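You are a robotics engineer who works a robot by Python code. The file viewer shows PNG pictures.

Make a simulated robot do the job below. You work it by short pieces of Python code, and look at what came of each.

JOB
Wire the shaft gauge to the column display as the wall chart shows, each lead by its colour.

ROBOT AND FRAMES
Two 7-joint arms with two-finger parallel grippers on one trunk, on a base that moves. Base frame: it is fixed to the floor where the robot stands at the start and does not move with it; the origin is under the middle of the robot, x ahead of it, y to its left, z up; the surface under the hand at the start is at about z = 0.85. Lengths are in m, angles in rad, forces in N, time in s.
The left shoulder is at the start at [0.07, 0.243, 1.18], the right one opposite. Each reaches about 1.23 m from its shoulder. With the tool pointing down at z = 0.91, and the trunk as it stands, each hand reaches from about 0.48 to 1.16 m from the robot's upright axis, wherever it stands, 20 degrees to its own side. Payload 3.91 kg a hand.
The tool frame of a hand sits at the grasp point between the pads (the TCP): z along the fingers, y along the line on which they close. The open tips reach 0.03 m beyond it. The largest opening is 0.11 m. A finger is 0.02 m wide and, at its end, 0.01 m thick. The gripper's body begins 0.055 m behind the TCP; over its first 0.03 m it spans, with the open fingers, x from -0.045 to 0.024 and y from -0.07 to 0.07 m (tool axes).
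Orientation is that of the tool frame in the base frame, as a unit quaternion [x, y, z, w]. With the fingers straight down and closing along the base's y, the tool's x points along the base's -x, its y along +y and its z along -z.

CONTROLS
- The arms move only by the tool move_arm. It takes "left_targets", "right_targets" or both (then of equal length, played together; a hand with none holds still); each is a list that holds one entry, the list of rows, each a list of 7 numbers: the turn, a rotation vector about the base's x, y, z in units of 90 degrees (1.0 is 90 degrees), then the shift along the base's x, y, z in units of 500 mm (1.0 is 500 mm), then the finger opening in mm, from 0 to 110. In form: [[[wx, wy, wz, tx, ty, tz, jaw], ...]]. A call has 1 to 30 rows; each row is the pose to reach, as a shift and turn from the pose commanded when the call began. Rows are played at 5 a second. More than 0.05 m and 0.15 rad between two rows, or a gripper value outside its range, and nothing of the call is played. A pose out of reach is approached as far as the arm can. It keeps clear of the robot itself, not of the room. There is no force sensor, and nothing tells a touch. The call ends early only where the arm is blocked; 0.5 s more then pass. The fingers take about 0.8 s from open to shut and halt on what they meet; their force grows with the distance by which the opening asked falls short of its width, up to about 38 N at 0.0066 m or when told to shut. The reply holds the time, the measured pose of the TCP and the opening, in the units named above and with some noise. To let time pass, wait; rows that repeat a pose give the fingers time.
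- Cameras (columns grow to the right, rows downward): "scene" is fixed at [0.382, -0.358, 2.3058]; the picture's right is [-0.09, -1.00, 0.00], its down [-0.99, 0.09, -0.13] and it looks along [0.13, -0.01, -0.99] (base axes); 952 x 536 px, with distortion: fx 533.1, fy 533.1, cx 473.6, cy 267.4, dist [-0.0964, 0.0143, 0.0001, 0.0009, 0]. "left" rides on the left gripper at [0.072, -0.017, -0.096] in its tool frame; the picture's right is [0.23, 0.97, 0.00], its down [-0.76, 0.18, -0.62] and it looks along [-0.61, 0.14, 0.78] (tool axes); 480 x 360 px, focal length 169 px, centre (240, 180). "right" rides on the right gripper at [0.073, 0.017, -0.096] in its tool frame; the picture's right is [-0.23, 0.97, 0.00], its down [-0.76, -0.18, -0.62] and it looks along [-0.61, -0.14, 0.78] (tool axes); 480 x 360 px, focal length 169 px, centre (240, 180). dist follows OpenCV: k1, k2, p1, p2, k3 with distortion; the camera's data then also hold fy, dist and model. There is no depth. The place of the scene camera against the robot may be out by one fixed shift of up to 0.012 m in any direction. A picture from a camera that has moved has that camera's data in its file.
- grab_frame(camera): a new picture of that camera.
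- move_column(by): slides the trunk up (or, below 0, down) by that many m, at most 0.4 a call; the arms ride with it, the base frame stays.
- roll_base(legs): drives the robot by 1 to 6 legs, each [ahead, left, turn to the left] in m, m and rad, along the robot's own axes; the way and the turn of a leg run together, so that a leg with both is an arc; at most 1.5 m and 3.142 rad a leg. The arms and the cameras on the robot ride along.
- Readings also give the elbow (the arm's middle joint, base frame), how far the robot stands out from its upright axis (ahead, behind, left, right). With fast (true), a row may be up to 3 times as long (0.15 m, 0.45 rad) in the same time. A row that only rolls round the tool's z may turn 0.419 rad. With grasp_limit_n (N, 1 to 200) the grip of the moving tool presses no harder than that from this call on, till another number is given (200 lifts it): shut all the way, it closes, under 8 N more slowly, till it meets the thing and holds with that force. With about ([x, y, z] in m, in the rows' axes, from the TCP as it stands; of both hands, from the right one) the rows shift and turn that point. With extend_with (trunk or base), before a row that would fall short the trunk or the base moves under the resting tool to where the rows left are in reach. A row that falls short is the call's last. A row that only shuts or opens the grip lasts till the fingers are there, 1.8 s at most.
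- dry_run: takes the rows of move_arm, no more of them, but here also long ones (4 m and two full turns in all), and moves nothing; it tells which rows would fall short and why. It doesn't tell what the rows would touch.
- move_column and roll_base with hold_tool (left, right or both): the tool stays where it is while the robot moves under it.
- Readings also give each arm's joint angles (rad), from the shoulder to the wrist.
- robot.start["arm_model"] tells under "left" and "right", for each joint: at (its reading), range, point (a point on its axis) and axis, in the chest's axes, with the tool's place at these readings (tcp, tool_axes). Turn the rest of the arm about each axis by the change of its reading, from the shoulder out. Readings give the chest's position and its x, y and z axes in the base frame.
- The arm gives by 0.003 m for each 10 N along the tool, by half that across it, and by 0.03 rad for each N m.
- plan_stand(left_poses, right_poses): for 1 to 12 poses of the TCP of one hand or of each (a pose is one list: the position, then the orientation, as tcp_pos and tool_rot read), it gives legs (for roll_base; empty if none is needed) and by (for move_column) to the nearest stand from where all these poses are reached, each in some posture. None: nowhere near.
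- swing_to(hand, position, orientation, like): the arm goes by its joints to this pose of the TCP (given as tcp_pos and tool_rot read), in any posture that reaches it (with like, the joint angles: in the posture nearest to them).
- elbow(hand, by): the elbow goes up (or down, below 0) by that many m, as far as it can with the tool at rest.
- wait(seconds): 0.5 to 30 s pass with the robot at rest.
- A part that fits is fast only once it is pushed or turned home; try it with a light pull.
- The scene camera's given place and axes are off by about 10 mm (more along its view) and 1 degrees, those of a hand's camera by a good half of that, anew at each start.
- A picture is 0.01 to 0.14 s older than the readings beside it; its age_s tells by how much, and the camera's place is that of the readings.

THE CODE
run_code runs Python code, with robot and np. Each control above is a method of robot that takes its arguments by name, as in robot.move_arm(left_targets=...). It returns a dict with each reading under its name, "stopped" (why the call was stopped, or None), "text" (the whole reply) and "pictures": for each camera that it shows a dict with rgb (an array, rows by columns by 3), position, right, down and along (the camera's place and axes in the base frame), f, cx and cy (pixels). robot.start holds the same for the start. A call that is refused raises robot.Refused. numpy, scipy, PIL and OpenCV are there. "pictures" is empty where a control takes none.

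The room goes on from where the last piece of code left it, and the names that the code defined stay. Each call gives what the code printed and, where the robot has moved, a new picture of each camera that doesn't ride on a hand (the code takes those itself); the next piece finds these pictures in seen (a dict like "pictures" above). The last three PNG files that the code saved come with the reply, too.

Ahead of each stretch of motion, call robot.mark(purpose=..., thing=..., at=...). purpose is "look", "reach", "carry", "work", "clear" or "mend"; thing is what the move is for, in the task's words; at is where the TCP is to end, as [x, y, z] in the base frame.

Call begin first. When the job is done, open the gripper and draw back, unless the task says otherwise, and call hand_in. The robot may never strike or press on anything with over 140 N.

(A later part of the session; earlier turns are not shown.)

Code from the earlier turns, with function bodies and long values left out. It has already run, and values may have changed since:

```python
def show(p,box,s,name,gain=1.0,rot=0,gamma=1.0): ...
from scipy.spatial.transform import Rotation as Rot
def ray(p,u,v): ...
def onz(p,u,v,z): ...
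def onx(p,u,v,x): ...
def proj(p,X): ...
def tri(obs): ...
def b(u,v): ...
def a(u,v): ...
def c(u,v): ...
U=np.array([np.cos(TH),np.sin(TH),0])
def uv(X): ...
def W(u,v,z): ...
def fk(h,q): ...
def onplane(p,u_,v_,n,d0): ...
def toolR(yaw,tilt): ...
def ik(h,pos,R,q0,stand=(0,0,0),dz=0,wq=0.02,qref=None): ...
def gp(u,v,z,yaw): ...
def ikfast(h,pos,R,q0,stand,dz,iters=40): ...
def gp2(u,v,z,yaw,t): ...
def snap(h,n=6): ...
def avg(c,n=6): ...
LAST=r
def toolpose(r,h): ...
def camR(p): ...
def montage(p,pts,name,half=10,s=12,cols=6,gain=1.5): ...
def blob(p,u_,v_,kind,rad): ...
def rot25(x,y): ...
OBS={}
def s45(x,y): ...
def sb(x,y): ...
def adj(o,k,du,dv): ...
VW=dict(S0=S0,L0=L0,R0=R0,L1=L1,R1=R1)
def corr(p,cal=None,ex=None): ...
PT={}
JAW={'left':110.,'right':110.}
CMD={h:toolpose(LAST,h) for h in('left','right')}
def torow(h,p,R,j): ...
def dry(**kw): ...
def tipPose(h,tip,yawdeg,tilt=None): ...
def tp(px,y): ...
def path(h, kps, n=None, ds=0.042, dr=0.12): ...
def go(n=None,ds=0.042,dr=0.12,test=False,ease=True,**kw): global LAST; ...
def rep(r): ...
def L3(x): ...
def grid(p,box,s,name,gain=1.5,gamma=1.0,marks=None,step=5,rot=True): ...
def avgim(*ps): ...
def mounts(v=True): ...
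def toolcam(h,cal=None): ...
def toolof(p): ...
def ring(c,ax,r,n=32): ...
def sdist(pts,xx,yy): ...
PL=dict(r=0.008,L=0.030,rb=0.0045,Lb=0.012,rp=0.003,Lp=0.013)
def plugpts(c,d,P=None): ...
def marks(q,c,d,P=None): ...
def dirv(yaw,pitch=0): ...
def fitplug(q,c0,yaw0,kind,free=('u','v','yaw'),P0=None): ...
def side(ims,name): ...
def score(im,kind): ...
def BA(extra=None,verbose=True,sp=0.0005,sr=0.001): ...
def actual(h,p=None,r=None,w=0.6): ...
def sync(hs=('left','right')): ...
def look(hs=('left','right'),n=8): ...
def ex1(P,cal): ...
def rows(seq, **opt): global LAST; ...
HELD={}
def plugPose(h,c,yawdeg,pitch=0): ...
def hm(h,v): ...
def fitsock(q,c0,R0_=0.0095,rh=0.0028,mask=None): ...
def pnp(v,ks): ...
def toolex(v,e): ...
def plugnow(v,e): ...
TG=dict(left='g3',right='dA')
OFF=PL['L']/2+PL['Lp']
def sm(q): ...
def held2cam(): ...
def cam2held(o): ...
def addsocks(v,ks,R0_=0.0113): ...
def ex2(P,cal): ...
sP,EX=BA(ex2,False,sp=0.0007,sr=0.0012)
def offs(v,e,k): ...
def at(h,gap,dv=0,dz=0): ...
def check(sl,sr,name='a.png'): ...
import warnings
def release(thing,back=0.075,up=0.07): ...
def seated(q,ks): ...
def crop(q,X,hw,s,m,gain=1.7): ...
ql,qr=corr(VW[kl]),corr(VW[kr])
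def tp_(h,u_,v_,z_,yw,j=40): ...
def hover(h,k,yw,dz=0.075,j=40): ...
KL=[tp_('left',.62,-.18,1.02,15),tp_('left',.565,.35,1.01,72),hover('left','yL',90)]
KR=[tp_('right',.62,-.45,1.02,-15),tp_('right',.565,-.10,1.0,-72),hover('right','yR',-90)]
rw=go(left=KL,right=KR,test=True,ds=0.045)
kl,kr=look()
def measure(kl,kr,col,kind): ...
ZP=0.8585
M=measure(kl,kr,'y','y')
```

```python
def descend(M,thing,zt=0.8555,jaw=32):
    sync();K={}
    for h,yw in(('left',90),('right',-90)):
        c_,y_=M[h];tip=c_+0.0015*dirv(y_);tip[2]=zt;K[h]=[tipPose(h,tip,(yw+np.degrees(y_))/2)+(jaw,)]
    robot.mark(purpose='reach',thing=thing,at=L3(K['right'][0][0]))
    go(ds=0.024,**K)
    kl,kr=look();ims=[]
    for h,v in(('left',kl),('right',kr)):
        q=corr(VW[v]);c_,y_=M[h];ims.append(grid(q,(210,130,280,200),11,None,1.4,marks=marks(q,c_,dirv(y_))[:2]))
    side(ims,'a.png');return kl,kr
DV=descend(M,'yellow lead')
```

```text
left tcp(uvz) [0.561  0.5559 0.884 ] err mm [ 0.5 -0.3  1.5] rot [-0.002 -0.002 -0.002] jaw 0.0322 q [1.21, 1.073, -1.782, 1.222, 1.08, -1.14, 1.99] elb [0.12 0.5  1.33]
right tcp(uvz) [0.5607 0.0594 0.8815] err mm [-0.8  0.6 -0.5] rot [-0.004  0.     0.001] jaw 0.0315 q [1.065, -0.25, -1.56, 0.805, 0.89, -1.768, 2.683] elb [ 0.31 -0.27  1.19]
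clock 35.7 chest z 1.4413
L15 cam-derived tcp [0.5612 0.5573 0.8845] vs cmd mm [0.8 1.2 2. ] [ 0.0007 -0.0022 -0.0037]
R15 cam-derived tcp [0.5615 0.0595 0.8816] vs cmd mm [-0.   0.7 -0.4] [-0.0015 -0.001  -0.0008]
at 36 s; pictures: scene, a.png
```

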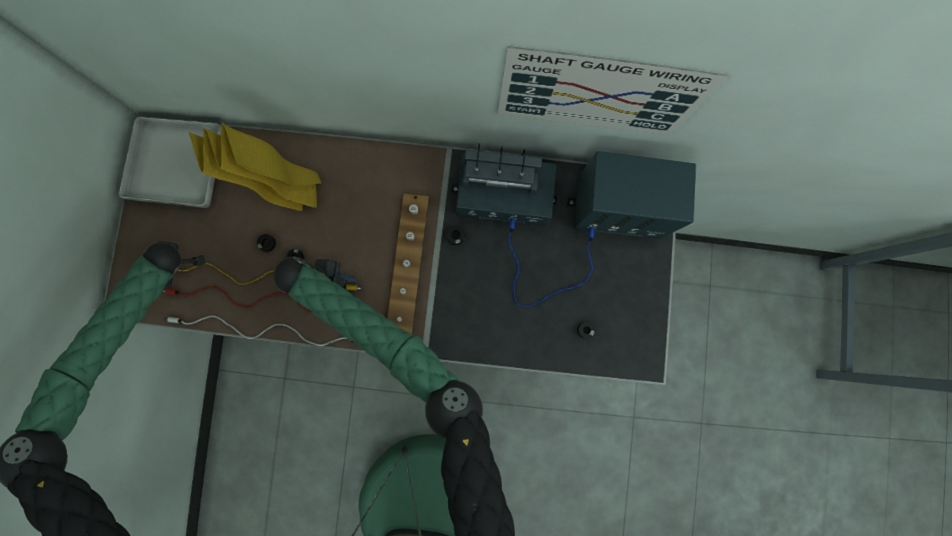

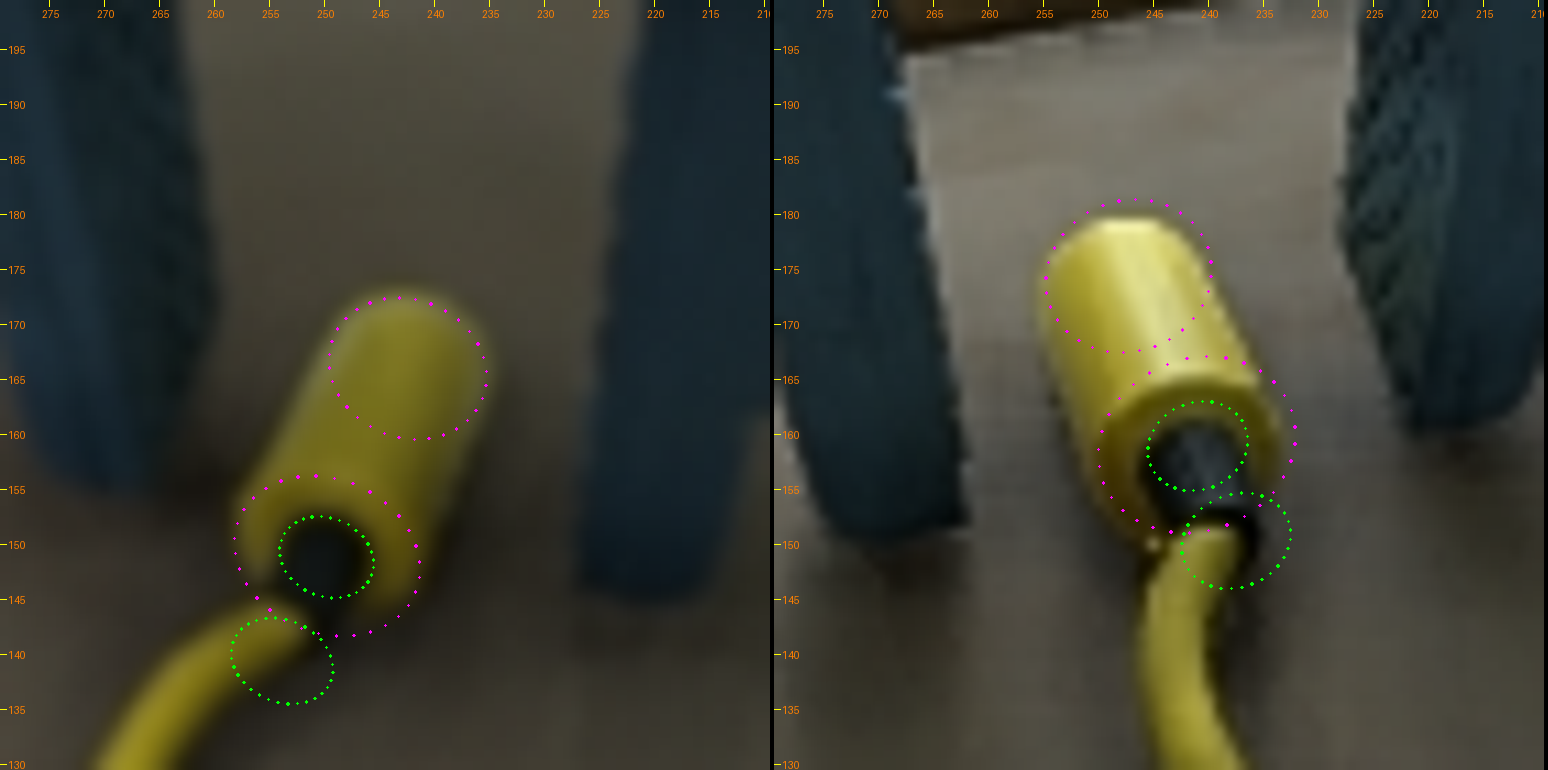

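```python
def shut(thing,dl,dr):
    pl=CMD['left'][0]+W(*dl);pr=CMD['right'][0]+W(*dr)
    robot.mark(purpose='reach',thing=thing,at=L3(pr))
    rows(dict(left=[(pl,CMD['left'][1],26),(pl,CMD['left'][1],0)],right=[(pr,CMD['right'][1],26),(pr,CMD['right'][1],0)]))
    return look()
HELD0={h:HELD[h] for h in HELD}
CV=shut('yellow lead',(-0.0006,0,-0.0027),(0.0004,0,-0.0007))
def heldview(vs,name='a.png',gain=1.6):
    ims=[]
    for v in vs:
        h=VW[v]['cam'];q=toolcam(h);q['rgb']=VW[v]['rgb'];ims.append(grid(q,(225,135,265,190),19,None,gain,0.9,marks=marks(q,*HELD[h])[:2]))
    side(ims,name)
heldview(CV)
```

```text
left tcp(uvz) [0.5611 0.5572 0.8827] err mm [1.2 1.1 2.9] rot [-0.001 -0.003 -0.004] jaw 0.0124 q [1.204, 1.07, -1.78, 1.216, 1.08, -1.136, 1.99] elb [0.13 0.5  1.33]
right tcp(uvz) [0.5616 0.0585 0.8818] err mm [-0.3 -0.3  0.5] rot [ 0.003  0.    -0.002] jaw 0.0122 q [1.063, -0.248, -1.555, 0.805, 0.892, -1.763, 2.681] elb [ 0.3  -0.27  1.19]
clock 36.4 chest z 1.4414
L16 cam-derived tcp [0.5609 0.5569 0.8827] vs cmd mm [1.  0.8 2.9] [-0.0002 -0.0033 -0.0029]
R16 cam-derived tcp [0.5604 0.0596 0.8815] vs cmd mm [-1.6  0.8  0.2] [ 0.0045 -0.0026  0.0007]
at 36 s; pictures: scene, a.png
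```

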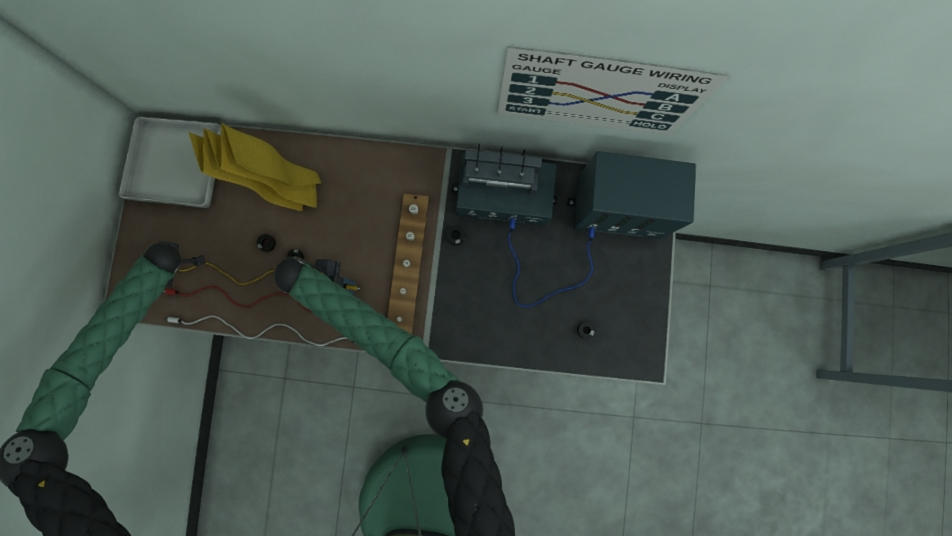

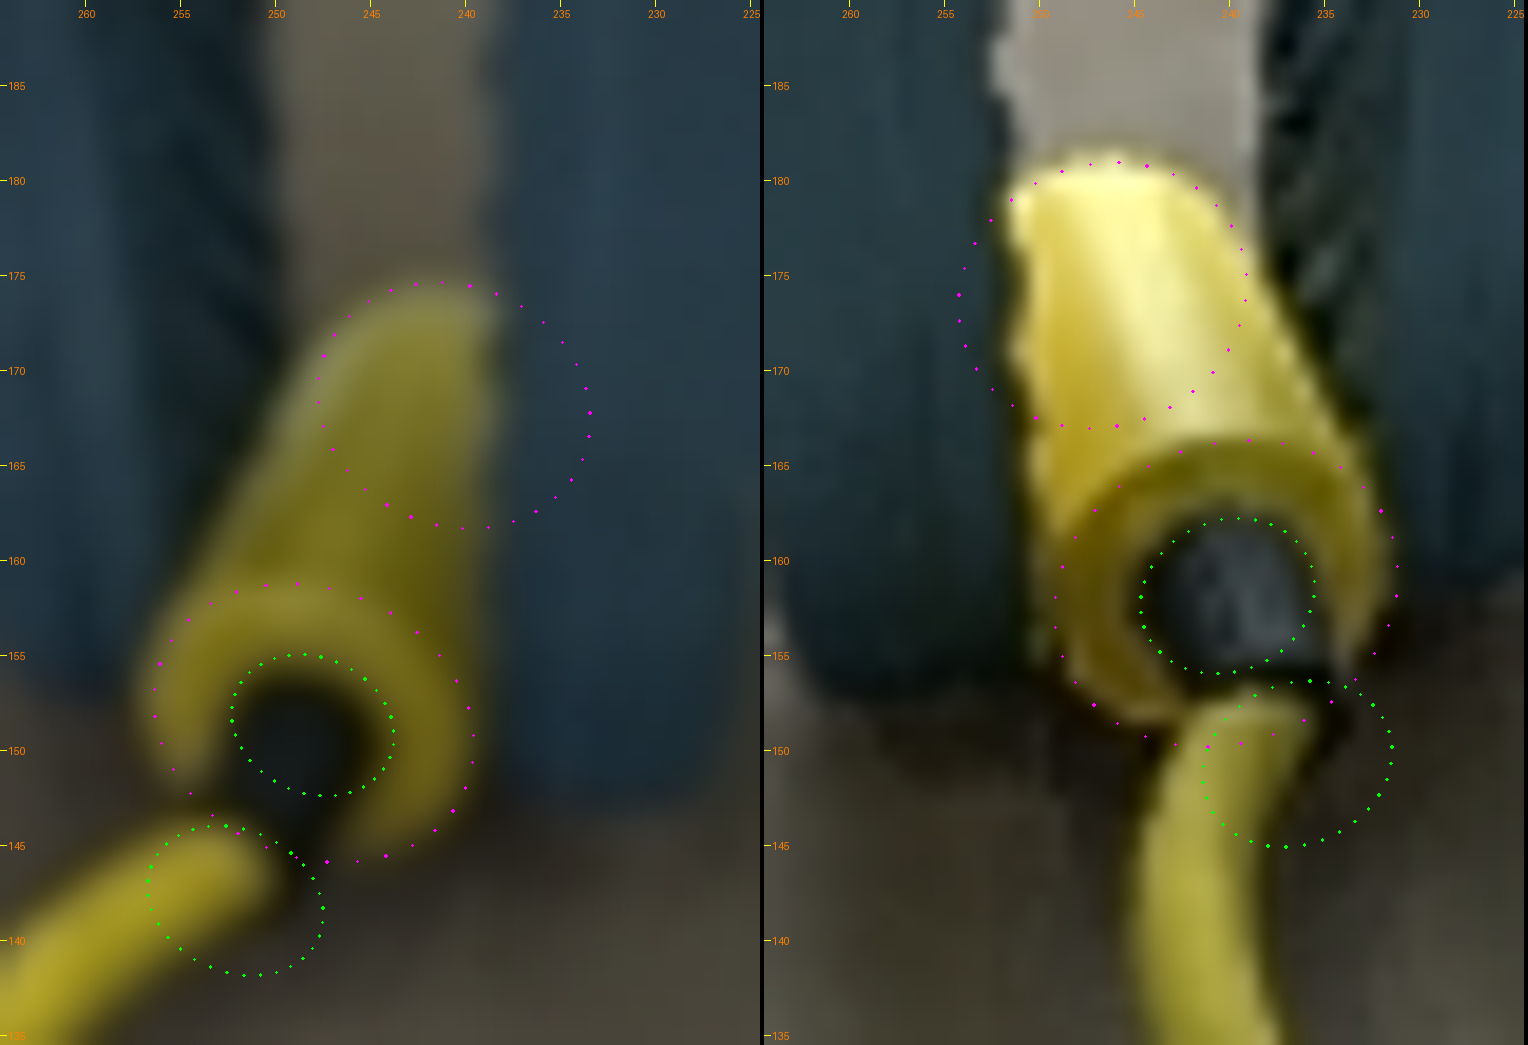

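```python
def shifted(h,base,f,l,u_,pitch=0):
    c_,d_=base;y=np.array([0,1.,0]);up=np.cross(d_,y)
    d2=d_*np.cos(pitch)+up*np.sin(pitch)
    return (c_+1e-3*(f*d_+l*y+u_*up),d2)
HREF=dict(left=shifted('left',HELD0['left'],1.3,0.45,-1.1),right=shifted('right',HELD0['right'],0.15,-0.2,-0.2))
HELD['left']=HREF['left'];HELD['right']=shifted('right',HREF['right'],0,0.15,0.35)
for h,v in zip(('left','right'),CV):
    t,R=actual(h,VW[v]);print(h,'plug',uv(t+R@HELD[h][0]),uv(R@HELD[h][1]))
TG=dict(left='g2',right='dC')
def carryK():
    sync();c={h:uv(CMD[h][0]+CMD[h][1]@HELD[h][0]) for h in TG};g=uv(PT[TG['left']]);d=uv(PT[TG['right']])
    ul,ur=c['left'][0],c['right'][0]
    def P(h,u_,v_,z_,yw): return plugPose(h,W(u_,v_,z_),yw)+(0,)
    KL=[P('left',ul,c['left'][1]-.02,.95,89),P('left',(ul+.56)/2,.38,1.08,75),P('left',.57,-.02,1.10,35),P('left',.61,g[1]+.03,1.06,5),P('left',.70,g[1],.945,0),at('left',0.010)]
    KR=[P('right',ur,c['right'][1],.95,-89),P('right',(ur+.56)/2,-.10,1.08,-75),P('right',.57,-.45,1.10,-35),P('right',.61,d[1]+.015,1.06,-5),P('right',.70,d[1],.945,0),at('right',0.010)]
    return KL,KR
def gosync(KL,KR,ds=0.04,test=False,slow=None):
    # both hands pass their key poses at the same time
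    from scipy.interpolate import PchipInterpolator
    K={'left':[CMD['left']+(JAW['left'],)]+KL,'right':[CMD['right']+(JAW['right'],)]+KR};n=len(KL);slow=slow or [1]*n
    L=[max(max(np.linalg.norm(k[i+1][0]-k[i][0])/ds,Rot.from_matrix(k[i+1][1]@k[i][1].T).magnitude()/0.12) for k in K.values())*slow[i] for i in range(n)]
    s=np.r_[0,np.cumsum(L)];N=int(np.ceil(s[-1]))+1
    while True:
        w=np.ones(N);w[0]=.6;w[-1]=.45;w[-2]=.8;xs=np.minimum(np.cumsum(w)/w.sum()*s[-1],s[-1]);out={}
        for h,k in K.items():
            fp=PchipInterpolator(s,np.array([x[0] for x in k]));rv=PchipInterpolator(s,np.array([Rot.from_matrix(x[1]@k[0][1].T).as_rotvec() for x in k]))
            out[h]=[(fp(x),Rot.from_rotvec(rv(x)).as_matrix()@k[0][1],float(np.interp(x,s,[y[2] for y in k]))) for x in xs]
        if all(np.linalg.norm(a_[0]-b_[0])<0.0495 and Rot.from_matrix(a_[1]@b_[1].T).magnitude()<0.148 for h in K for a_,b_ in zip([K[h][0]]+out[h],out[h])): break
        N+=1
    if test:
        idx=np.unique(np.round(np.linspace(0,N-1,min(N,30))).astype(int))
        print(N,robot.dry_run(**{h+'_targets':[[torow(h,*rs[i]) for i in idx]] for h,rs in out.items()})['text'])
        print('plug distance',np.round([np.linalg.norm(a_[0]+a_[1]@HELD['left'][0]-b_[0]-b_[1]@HELD['right'][0]) for a_,b_ in zip(out['left'],out['right'])],2));return out
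    for i in range(0,N,30):
        r=rows({h:rs[i:i+30] for h,rs in out.items()})
        if r['stopped']: break
    return r
KL,KR=carryK();o=gosync(KL,KR,ds=0.045,test=True,slow=[1.2,1,1,1,1.1,1.5])
```

```text
left plug [0.5609 0.5697 0.8577] [-0.003   1.      0.0032]
right plug [0.5605 0.0473 0.8587] [-0.004  -1.     -0.0015]
32 every row is in reach
plug distance [0.52 0.51 0.5  0.5  0.49 0.49 0.48 0.48 0.48 0.47 0.47 0.46 0.46 0.45
 0.45 0.44 0.44 0.43 0.42 0.42 0.41 0.41 0.4  0.4  0.39 0.39 0.38 0.38
 0.38 0.38 0.38 0.38]
at 36 s; pictures: scene
```

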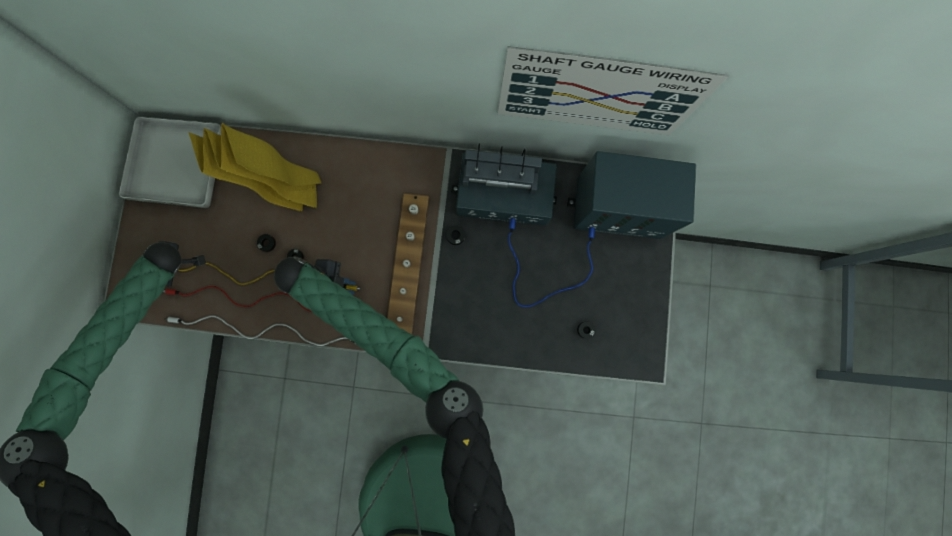

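```python
o=gosync(KL,KR,ds=0.048,test=True,slow=[1.1,1,1,1,1,1.4])
robot.mark(purpose='carry',thing='yellow lead',at=L3(KR[-1][0]))
r=gosync(KL,KR,ds=0.048,slow=[1.1,1,1,1,1,1.4])
kl,kr=look()
for v,n in((kl,'l.png'),(kr,'r.png')): grid(corr(VW[v]),(0,60,480,260),3,n,1.5,marks=sm(corr(VW[v])),step=20)
heldview((kl,kr))
```

```text
31 every row is in reach
plug distance [0.52 0.51 0.5  0.49 0.49 0.49 0.48 0.48 0.48 0.47 0.47 0.46 0.46 0.45
 0.45 0.44 0.43 0.43 0.42 0.42 0.41 0.41 0.4  0.39 0.39 0.38 0.38 0.38
 0.38 0.38 0.38]
left tcp(uvz) [ 0.7368 -0.3135  0.9237] err mm [ 1.2 -2.1 -2.7] rot [ 0.    -0.004  0.005] jaw 0.0122 q [1.286, 0.127, -1.789, 1.107, 0.953, -1.025, 1.253] elb [0.37 0.07 1.28]
right tcp(uvz) [ 0.7379 -0.6894  0.9233] err mm [ 1.7 -0.1 -1. ] rot [-0.    -0.003 -0.002] jaw 0.0122 q [1.353, 0.852, -1.897, 1.246, 1.246, -0.625, 0.644] elb [ 0.22 -0.82  1.35]
clock 43.6 chest z 1.4406
left tcp(uvz) [ 0.7459 -0.3123  0.9169] err mm [ 0.8 -1.9 -2.7] rot [0.    0.    0.006] jaw 0.0122 q [1.276, 0.113, -1.782, 1.063, 0.958, -1.011, 1.225] elb [0.37 0.07 1.28]
right tcp(uvz) [ 0.7478 -0.6898  0.9165] err mm [ 2.1 -1.1 -1. ] rot [-0.    -0.003 -0.002] jaw 0.0122 q [1.34, 0.829, -1.888, 1.206, 1.269, -0.618, 0.618] elb [ 0.23 -0.82  1.34]
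clock 44.9 chest z 1.4406
L17 cam-derived tcp [ 0.7453 -0.313   0.9172] vs cmd mm [ 0.1 -2.7 -2.4] [-0.0002 -0.0037  0.0041]
R17 cam-derived tcp [ 0.7476 -0.6876  0.9152] vs cmd mm [ 1.9  1.1 -2.3] [ 0.0019 -0.0025 -0.0012]
at 45 s; pictures: scene, l.png, r.png, a.png
```

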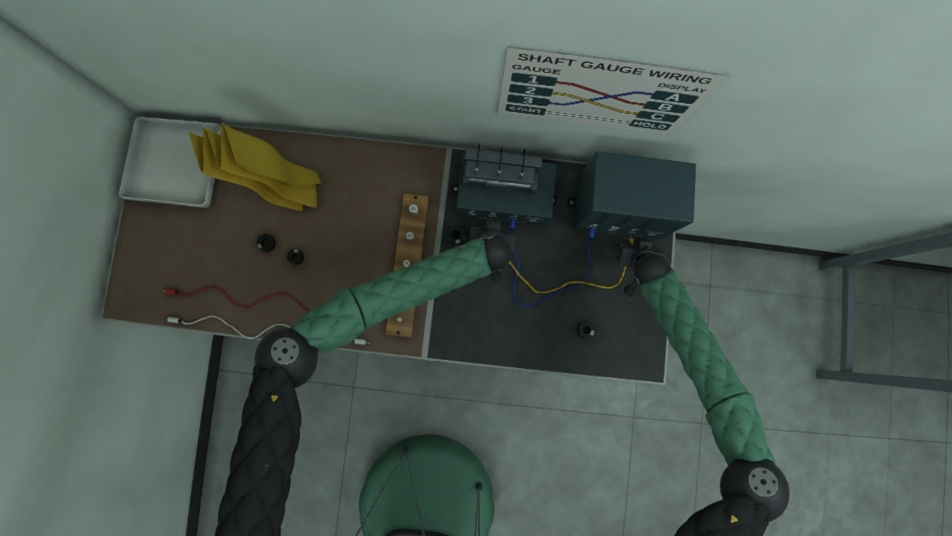

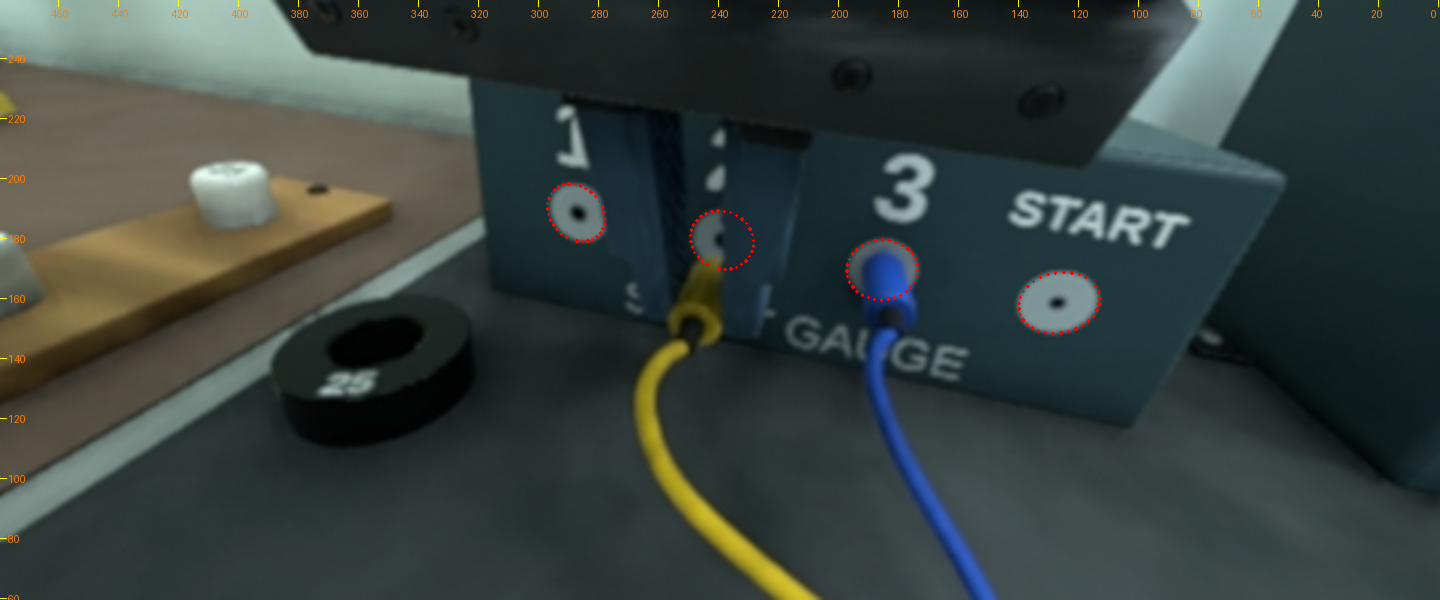

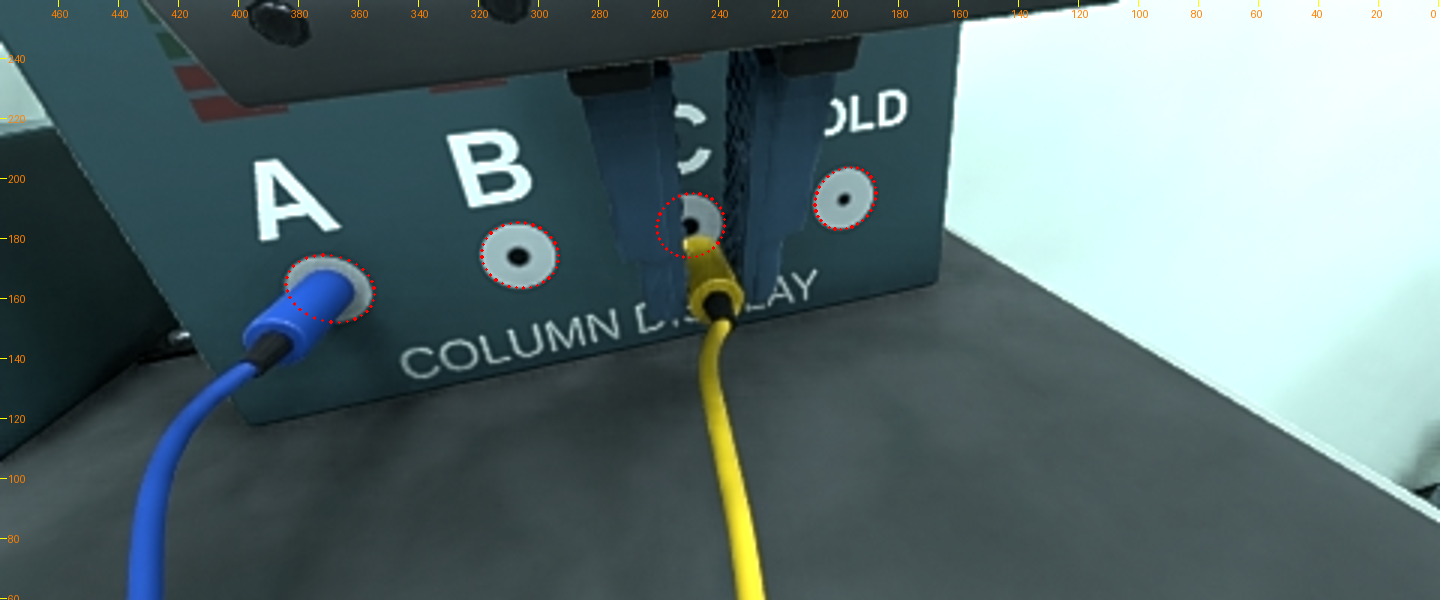

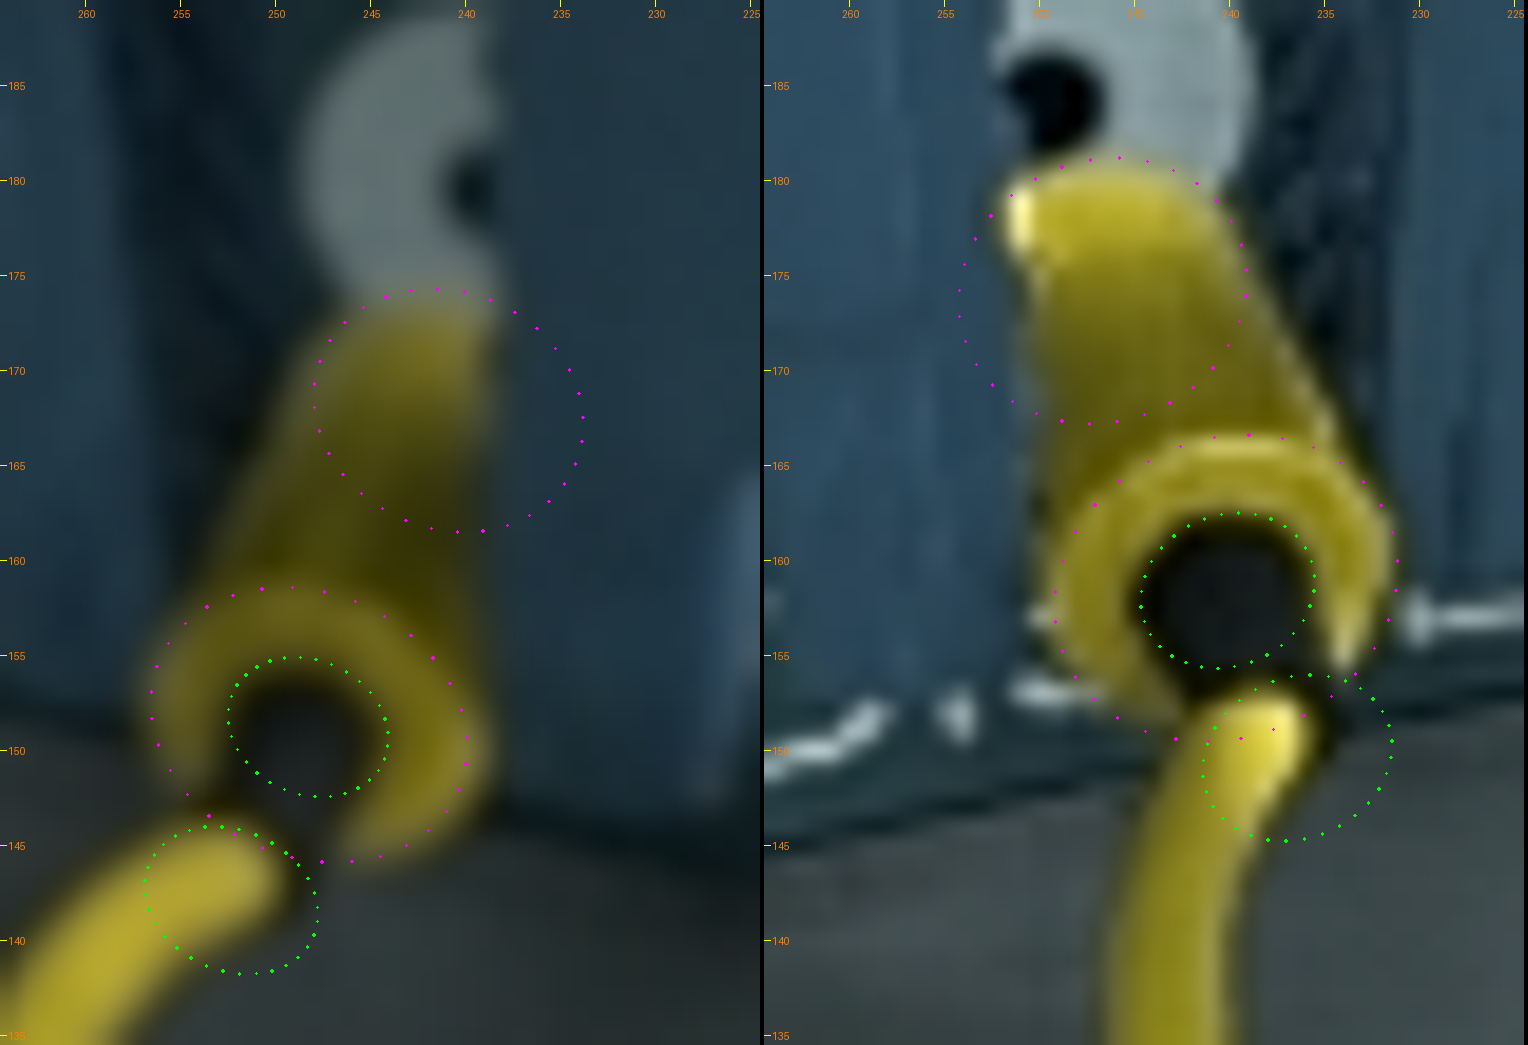

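```python
def locate(kl,kr,sl,sr,setcmd=False):
    es={}
    for v,ks in((kl,sl),(kr,sr)):
        q=corr(VW[v]);O={}
        for k in ks:
            c_,R_,rh,e=fitsock(q,PT[k],0.0113);O[k]=tuple(proj(q,c_));print('   ',k,np.round(uv(c_-PT[k])*1e3,1),'R %.4f rms %.1f'%(R_,e))
        OBS[v]=O;e,res=pnp(v,ks);EX[v]=e;h=VW[v]['cam'];t,R=toolex(v,e)
        print(v,'pnp res',np.round(np.abs(res).max(),2),'tool-cmd mm',np.round(uv(t-CMD[h][0])*1e3,2));tip,d_=offs(v,e,TG[h]);es[h]=uv(tip-PT[TG[h]])
        if setcmd: CMD[h]=(t,R)
    return es
SL,SR=['g1','gS'],['dB','dH']
es=locate(kl,kr,SL,SR,True)
assert all(abs(e[1])<0.005 and abs(e[2])<0.005 and e[0]<-0.006 for e in es.values())
robot.mark(purpose='work',thing='yellow lead',at=L3(at('right',-0.0105)[0]))
r=rows({h:[at(h,g,0,-0.0004) for g in(0.006,0.003,0.001,-0.0015,-0.004,-0.007)] for h in TG})
kl,kr=check(SL,SR)
```

```text
g1 [ 0.  -0.9  0.2] R 0.0113 rms 4.8
    gS [0.  0.4 0.2] R 0.0113 rms 1.8
L17 pnp res 0.06 tool-cmd mm [-1.   -2.4  -2.01]
L17 g2 pin tip - socket (u,v,z) mm [-10.92  -2.23  -1.88] dir [1.    0.004 0.004]
    dB [-0.   0.6 -0. ] R 0.0111 rms 5.8
    dH [ 0.   0.7 -0. ] R 0.0111 rms 5.4
R17 pnp res 0.02 tool-cmd mm [ 1.8   0.52 -2.21]
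R17 dC pin tip - socket (u,v,z) mm [-8.15  0.51 -2.14] dir [ 1.    -0.002  0.002]
left tcp(uvz) [ 0.7603 -0.3096  0.921 ] err mm [-1.8  0.7  1.8] rot [-0.002  0.002 -0.008] jaw 0.0122 q [1.281, 0.096, -1.785, 1.004, 1.002, -0.984, 1.166] elb [0.37 0.06 1.28]
right tcp(uvz) [ 0.759  -0.6889  0.9197] err mm [-3.7 -0.2  2.6] rot [-0.002  0.002 -0.003] jaw 0.0122 q [1.335, 0.803, -1.878, 1.157, 1.304, -0.63, 0.574] elb [ 0.24 -0.81  1.34]
clock 46.6 chest z 1.4417
L18 cam-derived tcp [ 0.76   -0.3102  0.9206] vs cmd mm [-2.1  0.1  1.4] [-0.002   0.0034 -0.0073]
R18 cam-derived tcp [ 0.7594 -0.6887  0.9196] vs cmd mm [-3.3 -0.   2.5] [-0.0014  0.0026 -0.0029]
L18 pnp res 0.03 tool-cmd mm [-2.58  0.1   1.16] rot [-0.0023  0.0032 -0.0075]
L18 g2 pin tip - socket (u,v,z) mm [ 4.34 -0.24  0.64] dir [ 1.    -0.008 -0.003]
R18 pnp res 0.04 tool-cmd mm [-3.18  0.15  0.99] rot [-0.0017  0.003  -0.0027]
R18 dC pin tip - socket (u,v,z) mm [3.75 0.02 0.48] dir [ 1.    -0.003 -0.003]
at 47 s; pictures: scene, a.png
```

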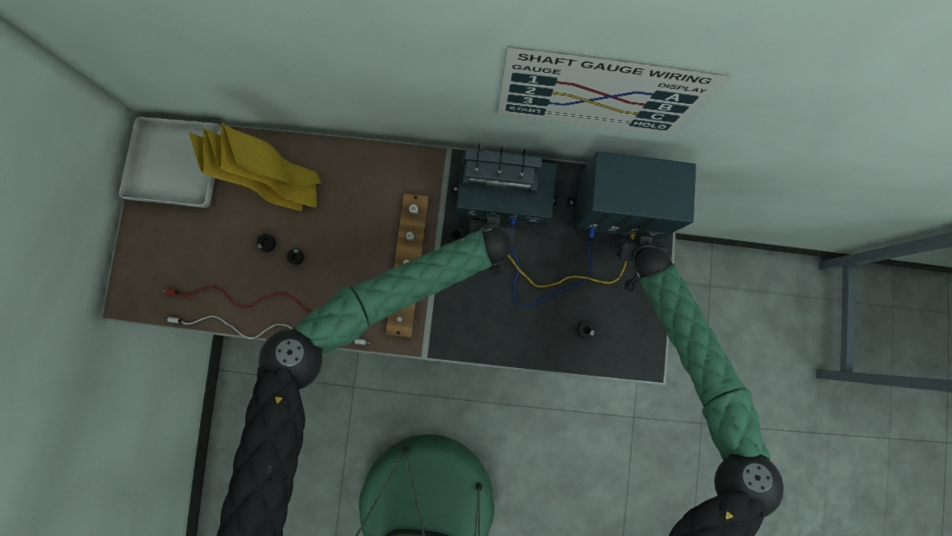

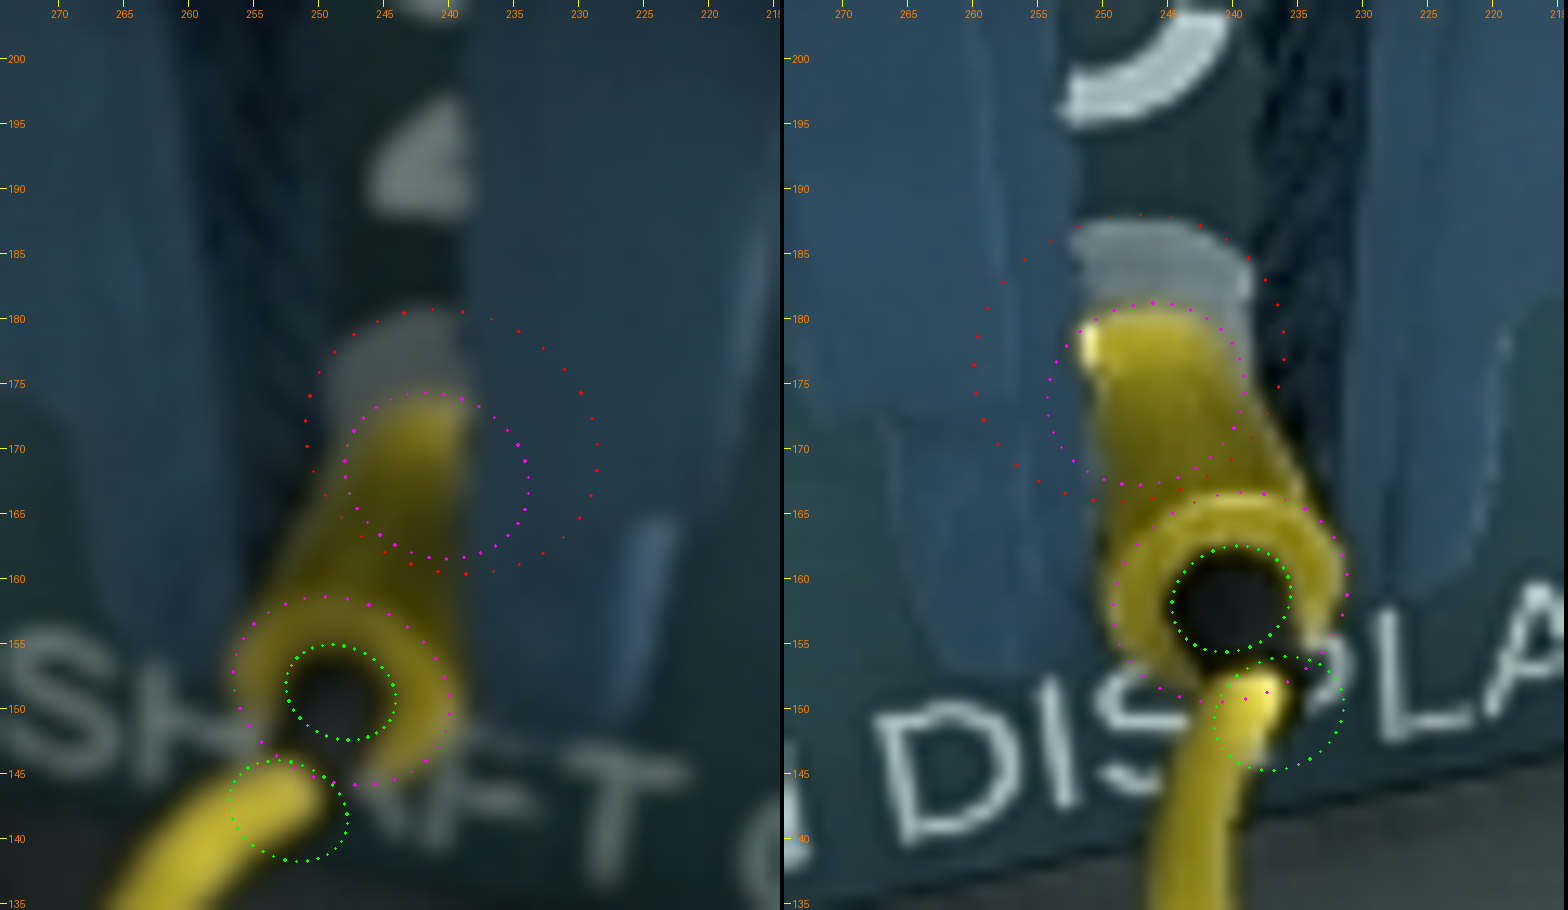

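```python
r=rows({h:[at(h,g,0,-0.0002) for g in(-0.010,-0.013,-0.0155,-0.0175,-0.019)] for h in TG})
kl,kr=check(SL,SR)
```

```text
left tcp(uvz) [ 0.7674 -0.3108  0.9196] err mm [-6.7 -0.5  0.2] rot [ 0.005  0.016 -0.005] jaw 0.0122 q [1.276, 0.073, -1.773, 0.948, 1.031, -0.986, 1.119] elb [0.37 0.05 1.27]
right tcp(uvz) [ 0.7669 -0.6897  0.9197] err mm [-7.8 -1.   2.4] rot [-0.003  0.013 -0.001] jaw 0.0122 q [1.337, 0.778, -1.885, 1.112, 1.358, -0.632, 0.524] elb [ 0.24 -0.8   1.34]
clock 48.0 chest z 1.4404
L19 cam-derived tcp [ 0.7659 -0.3103  0.9211] vs cmd mm [-8.2 -0.   1.7] [ 0.0073  0.0162 -0.0044]
R19 cam-derived tcp [ 0.7664 -0.6886  0.918 ] vs cmd mm [-8.3  0.1  0.8] [0.0005 0.0147 0.0008]
L19 pnp res 0.02 tool-cmd mm [-8.12 -0.33  1.39] rot [ 0.0038  0.0175 -0.0047]
L19 g2 pin tip - socket (u,v,z) mm [10.44 -0.4   0.54] dir [ 1.    -0.005 -0.018]
R19 pnp res 0.03 tool-cmd mm [-8.55 -0.01  1.01] rot [-0.0029  0.0144  0.0008]
R19 dC pin tip - socket (u,v,z) mm [10.12 -0.05  0.29] dir [ 1.     0.001 -0.014]
at 48 s; pictures: scene, a.png
```

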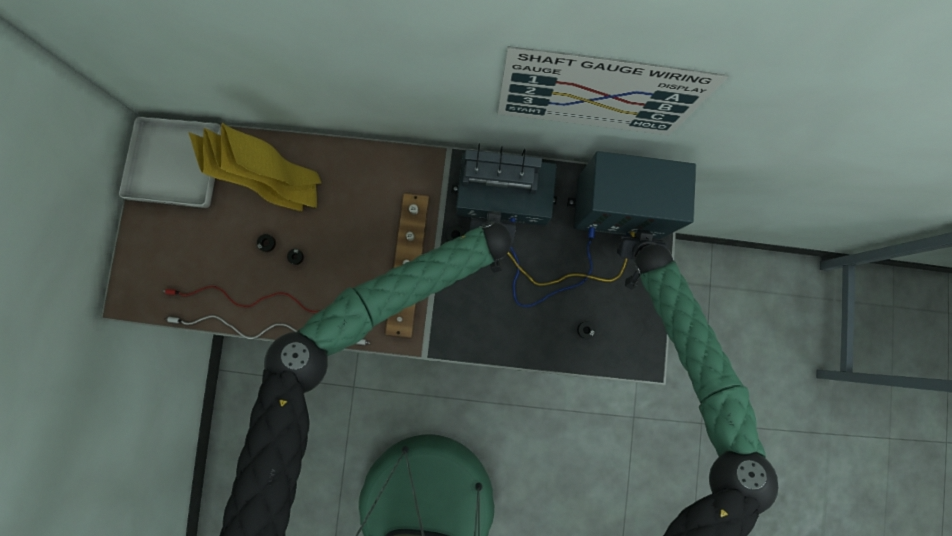

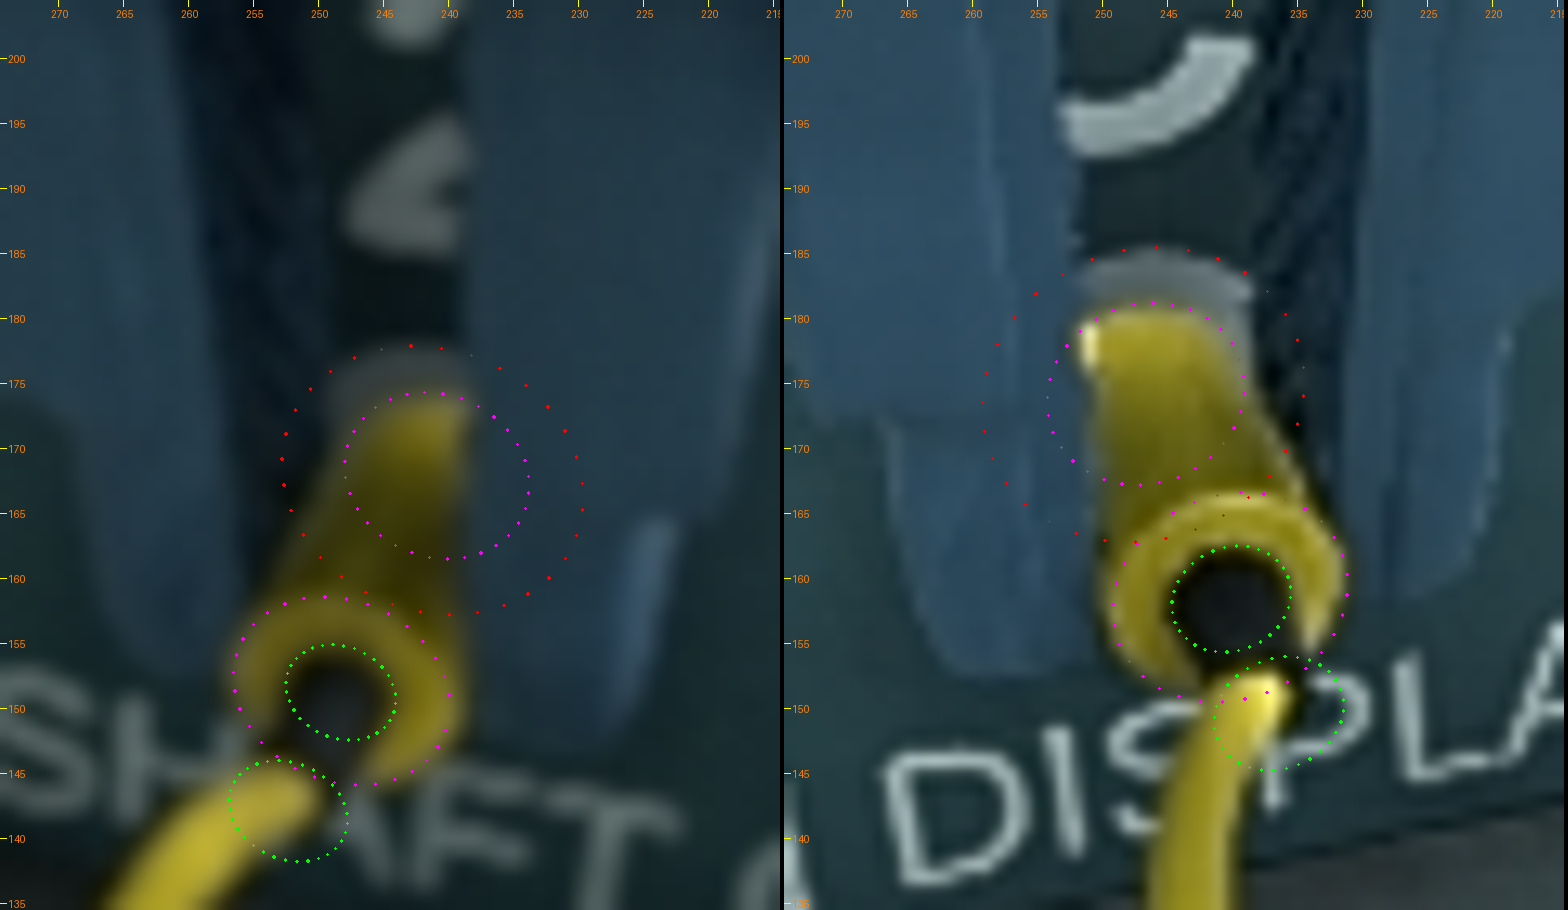

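```python
def depth(kl,kr): return {VW[v]['cam']:float((plugnow(v,EX[v])[0]+OFF*plugnow(v,EX[v])[1]-PT[TG[VW[v]['cam']]])@U) for v in(kl,kr)}
def pulltest(thing,kl,kr):
    d0=depth(kl,kr)
    robot.mark(purpose='work',thing=thing,at=L3(at('right',-d0['right']+0.0015)[0]))
    rows({h:[at(h,-d0[h]-0.003),at(h,-d0[h]+0.0015)] for h in TG})
    a_,b_=check(SL,SR,'c.png');d1=depth(a_,b_);print(d0,d1)
    return all(d1[h]>d0[h]-0.0006 for h in TG)
ok=pulltest('yellow lead',kl,kr)
if ok:
    release('yellow lead');kl,kr=look()
    show(VW[kl],(0,0,480,260),3,'l.png',1.5,180);show(VW[kr],(0,0,480,260),3,'r.png',1.5,180)
    ql,qr=corr(VW[kl]),corr(VW[kr])
    side([crop(ql,PT['g2']-0.01*U,30,12,seated(ql,['g2'])),crop(qr,PT['dC']-0.01*U,30,12,seated(qr,['dC']))],'a.png')
```

```text
left tcp(uvz) [ 0.767  -0.3106  0.9191] err mm [ 2.9 -0.3 -0.5] rot [-0.001 -0.002 -0.008] jaw 0.0122 q [1.279, 0.093, -1.778, 0.995, 0.995, -0.983, 1.161] elb [0.37 0.06 1.28]
right tcp(uvz) [ 0.7665 -0.6895  0.9192] err mm [ 2.2 -0.9  1.7] rot [-0.006 -0.003 -0.006] jaw 0.0122 q [1.344, 0.798, -1.89, 1.152, 1.306, -0.62, 0.579] elb [ 0.24 -0.8   1.34]
clock 48.8 chest z 1.4412
L20 cam-derived tcp [ 0.7643 -0.3113  0.921 ] vs cmd mm [ 0.2 -0.9  1.4] [-0.0006 -0.0019 -0.0075]
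R20 cam-derived tcp [ 0.7666 -0.6888  0.9189] vs cmd mm [ 2.3 -0.1  1.4] [-0.0046 -0.0034 -0.0034]
L20 pnp res 0.05 tool-cmd mm [ 1.4  -0.11  0.6 ] rot [ 0.0001 -0.0019 -0.0068]
L20 g2 pin tip - socket (u,v,z) mm [10.38 -0.36  0.68] dir [ 1.    -0.007  0.002]
R20 pnp res 0.03 tool-cmd mm [1.38 0.15 0.3 ] rot [-0.0038 -0.0035 -0.0033]
R20 dC pin tip - socket (u,v,z) mm [10.07 -0.06  0.43] dir [ 1.    -0.003  0.003]
{'left': 0.010436414281774215, 'right': 0.010118681148291828} {'left': 0.010380449814545292, 'right': 0.010073787397886707}
left tcp(uvz) [ 0.7672 -0.3096  0.9205] err mm [2.1 0.7 0.9] rot [ 0.003  0.004 -0.003] jaw 0.0362 q [1.279, 0.089, -1.775, 0.986, 1.0, -0.988, 1.155] elb [0.37 0.06 1.28]
right tcp(uvz) [ 0.7637 -0.6913  0.9202] err mm [-1.6 -2.6  2.7] rot [-0.001  0.005 -0.002] jaw 0.0355 q [1.344, 0.798, -1.887, 1.147, 1.321, -0.627, 0.562] elb [ 0.24 -0.8   1.34]
clock 49.7 chest z 1.4403
left tcp(uvz) [ 0.69   -0.3084  0.9894] err mm [ 1.   1.9 -0.2] rot [ 0.003  0.004 -0.005] jaw 0.04 q [1.358, 0.211, -1.784, 1.335, 0.956, -1.129, 1.34] elb [0.38 0.12 1.32]
right tcp(uvz) [ 0.6888 -0.6895  0.9878] err mm [-0.5 -0.8  0.3] rot [-0.004 -0.006 -0.005] jaw 0.0407 q [1.435, 0.977, -1.904, 1.468, 1.162, -0.712, 0.742] elb [ 0.18 -0.87  1.39]
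clock 51.1 chest z 1.4422
L21 cam-derived tcp [ 0.6897 -0.3089  0.9906] vs cmd mm [0.7 1.4 1. ] [ 0.0049  0.0025 -0.0031]
R21 cam-derived tcp [ 0.6904 -0.6888  0.9888] vs cmd mm [ 1.1 -0.1  1.3] [-0.0019 -0.0033 -0.0014]
at 51 s; pictures: scene, l.png, r.png, a.png
```

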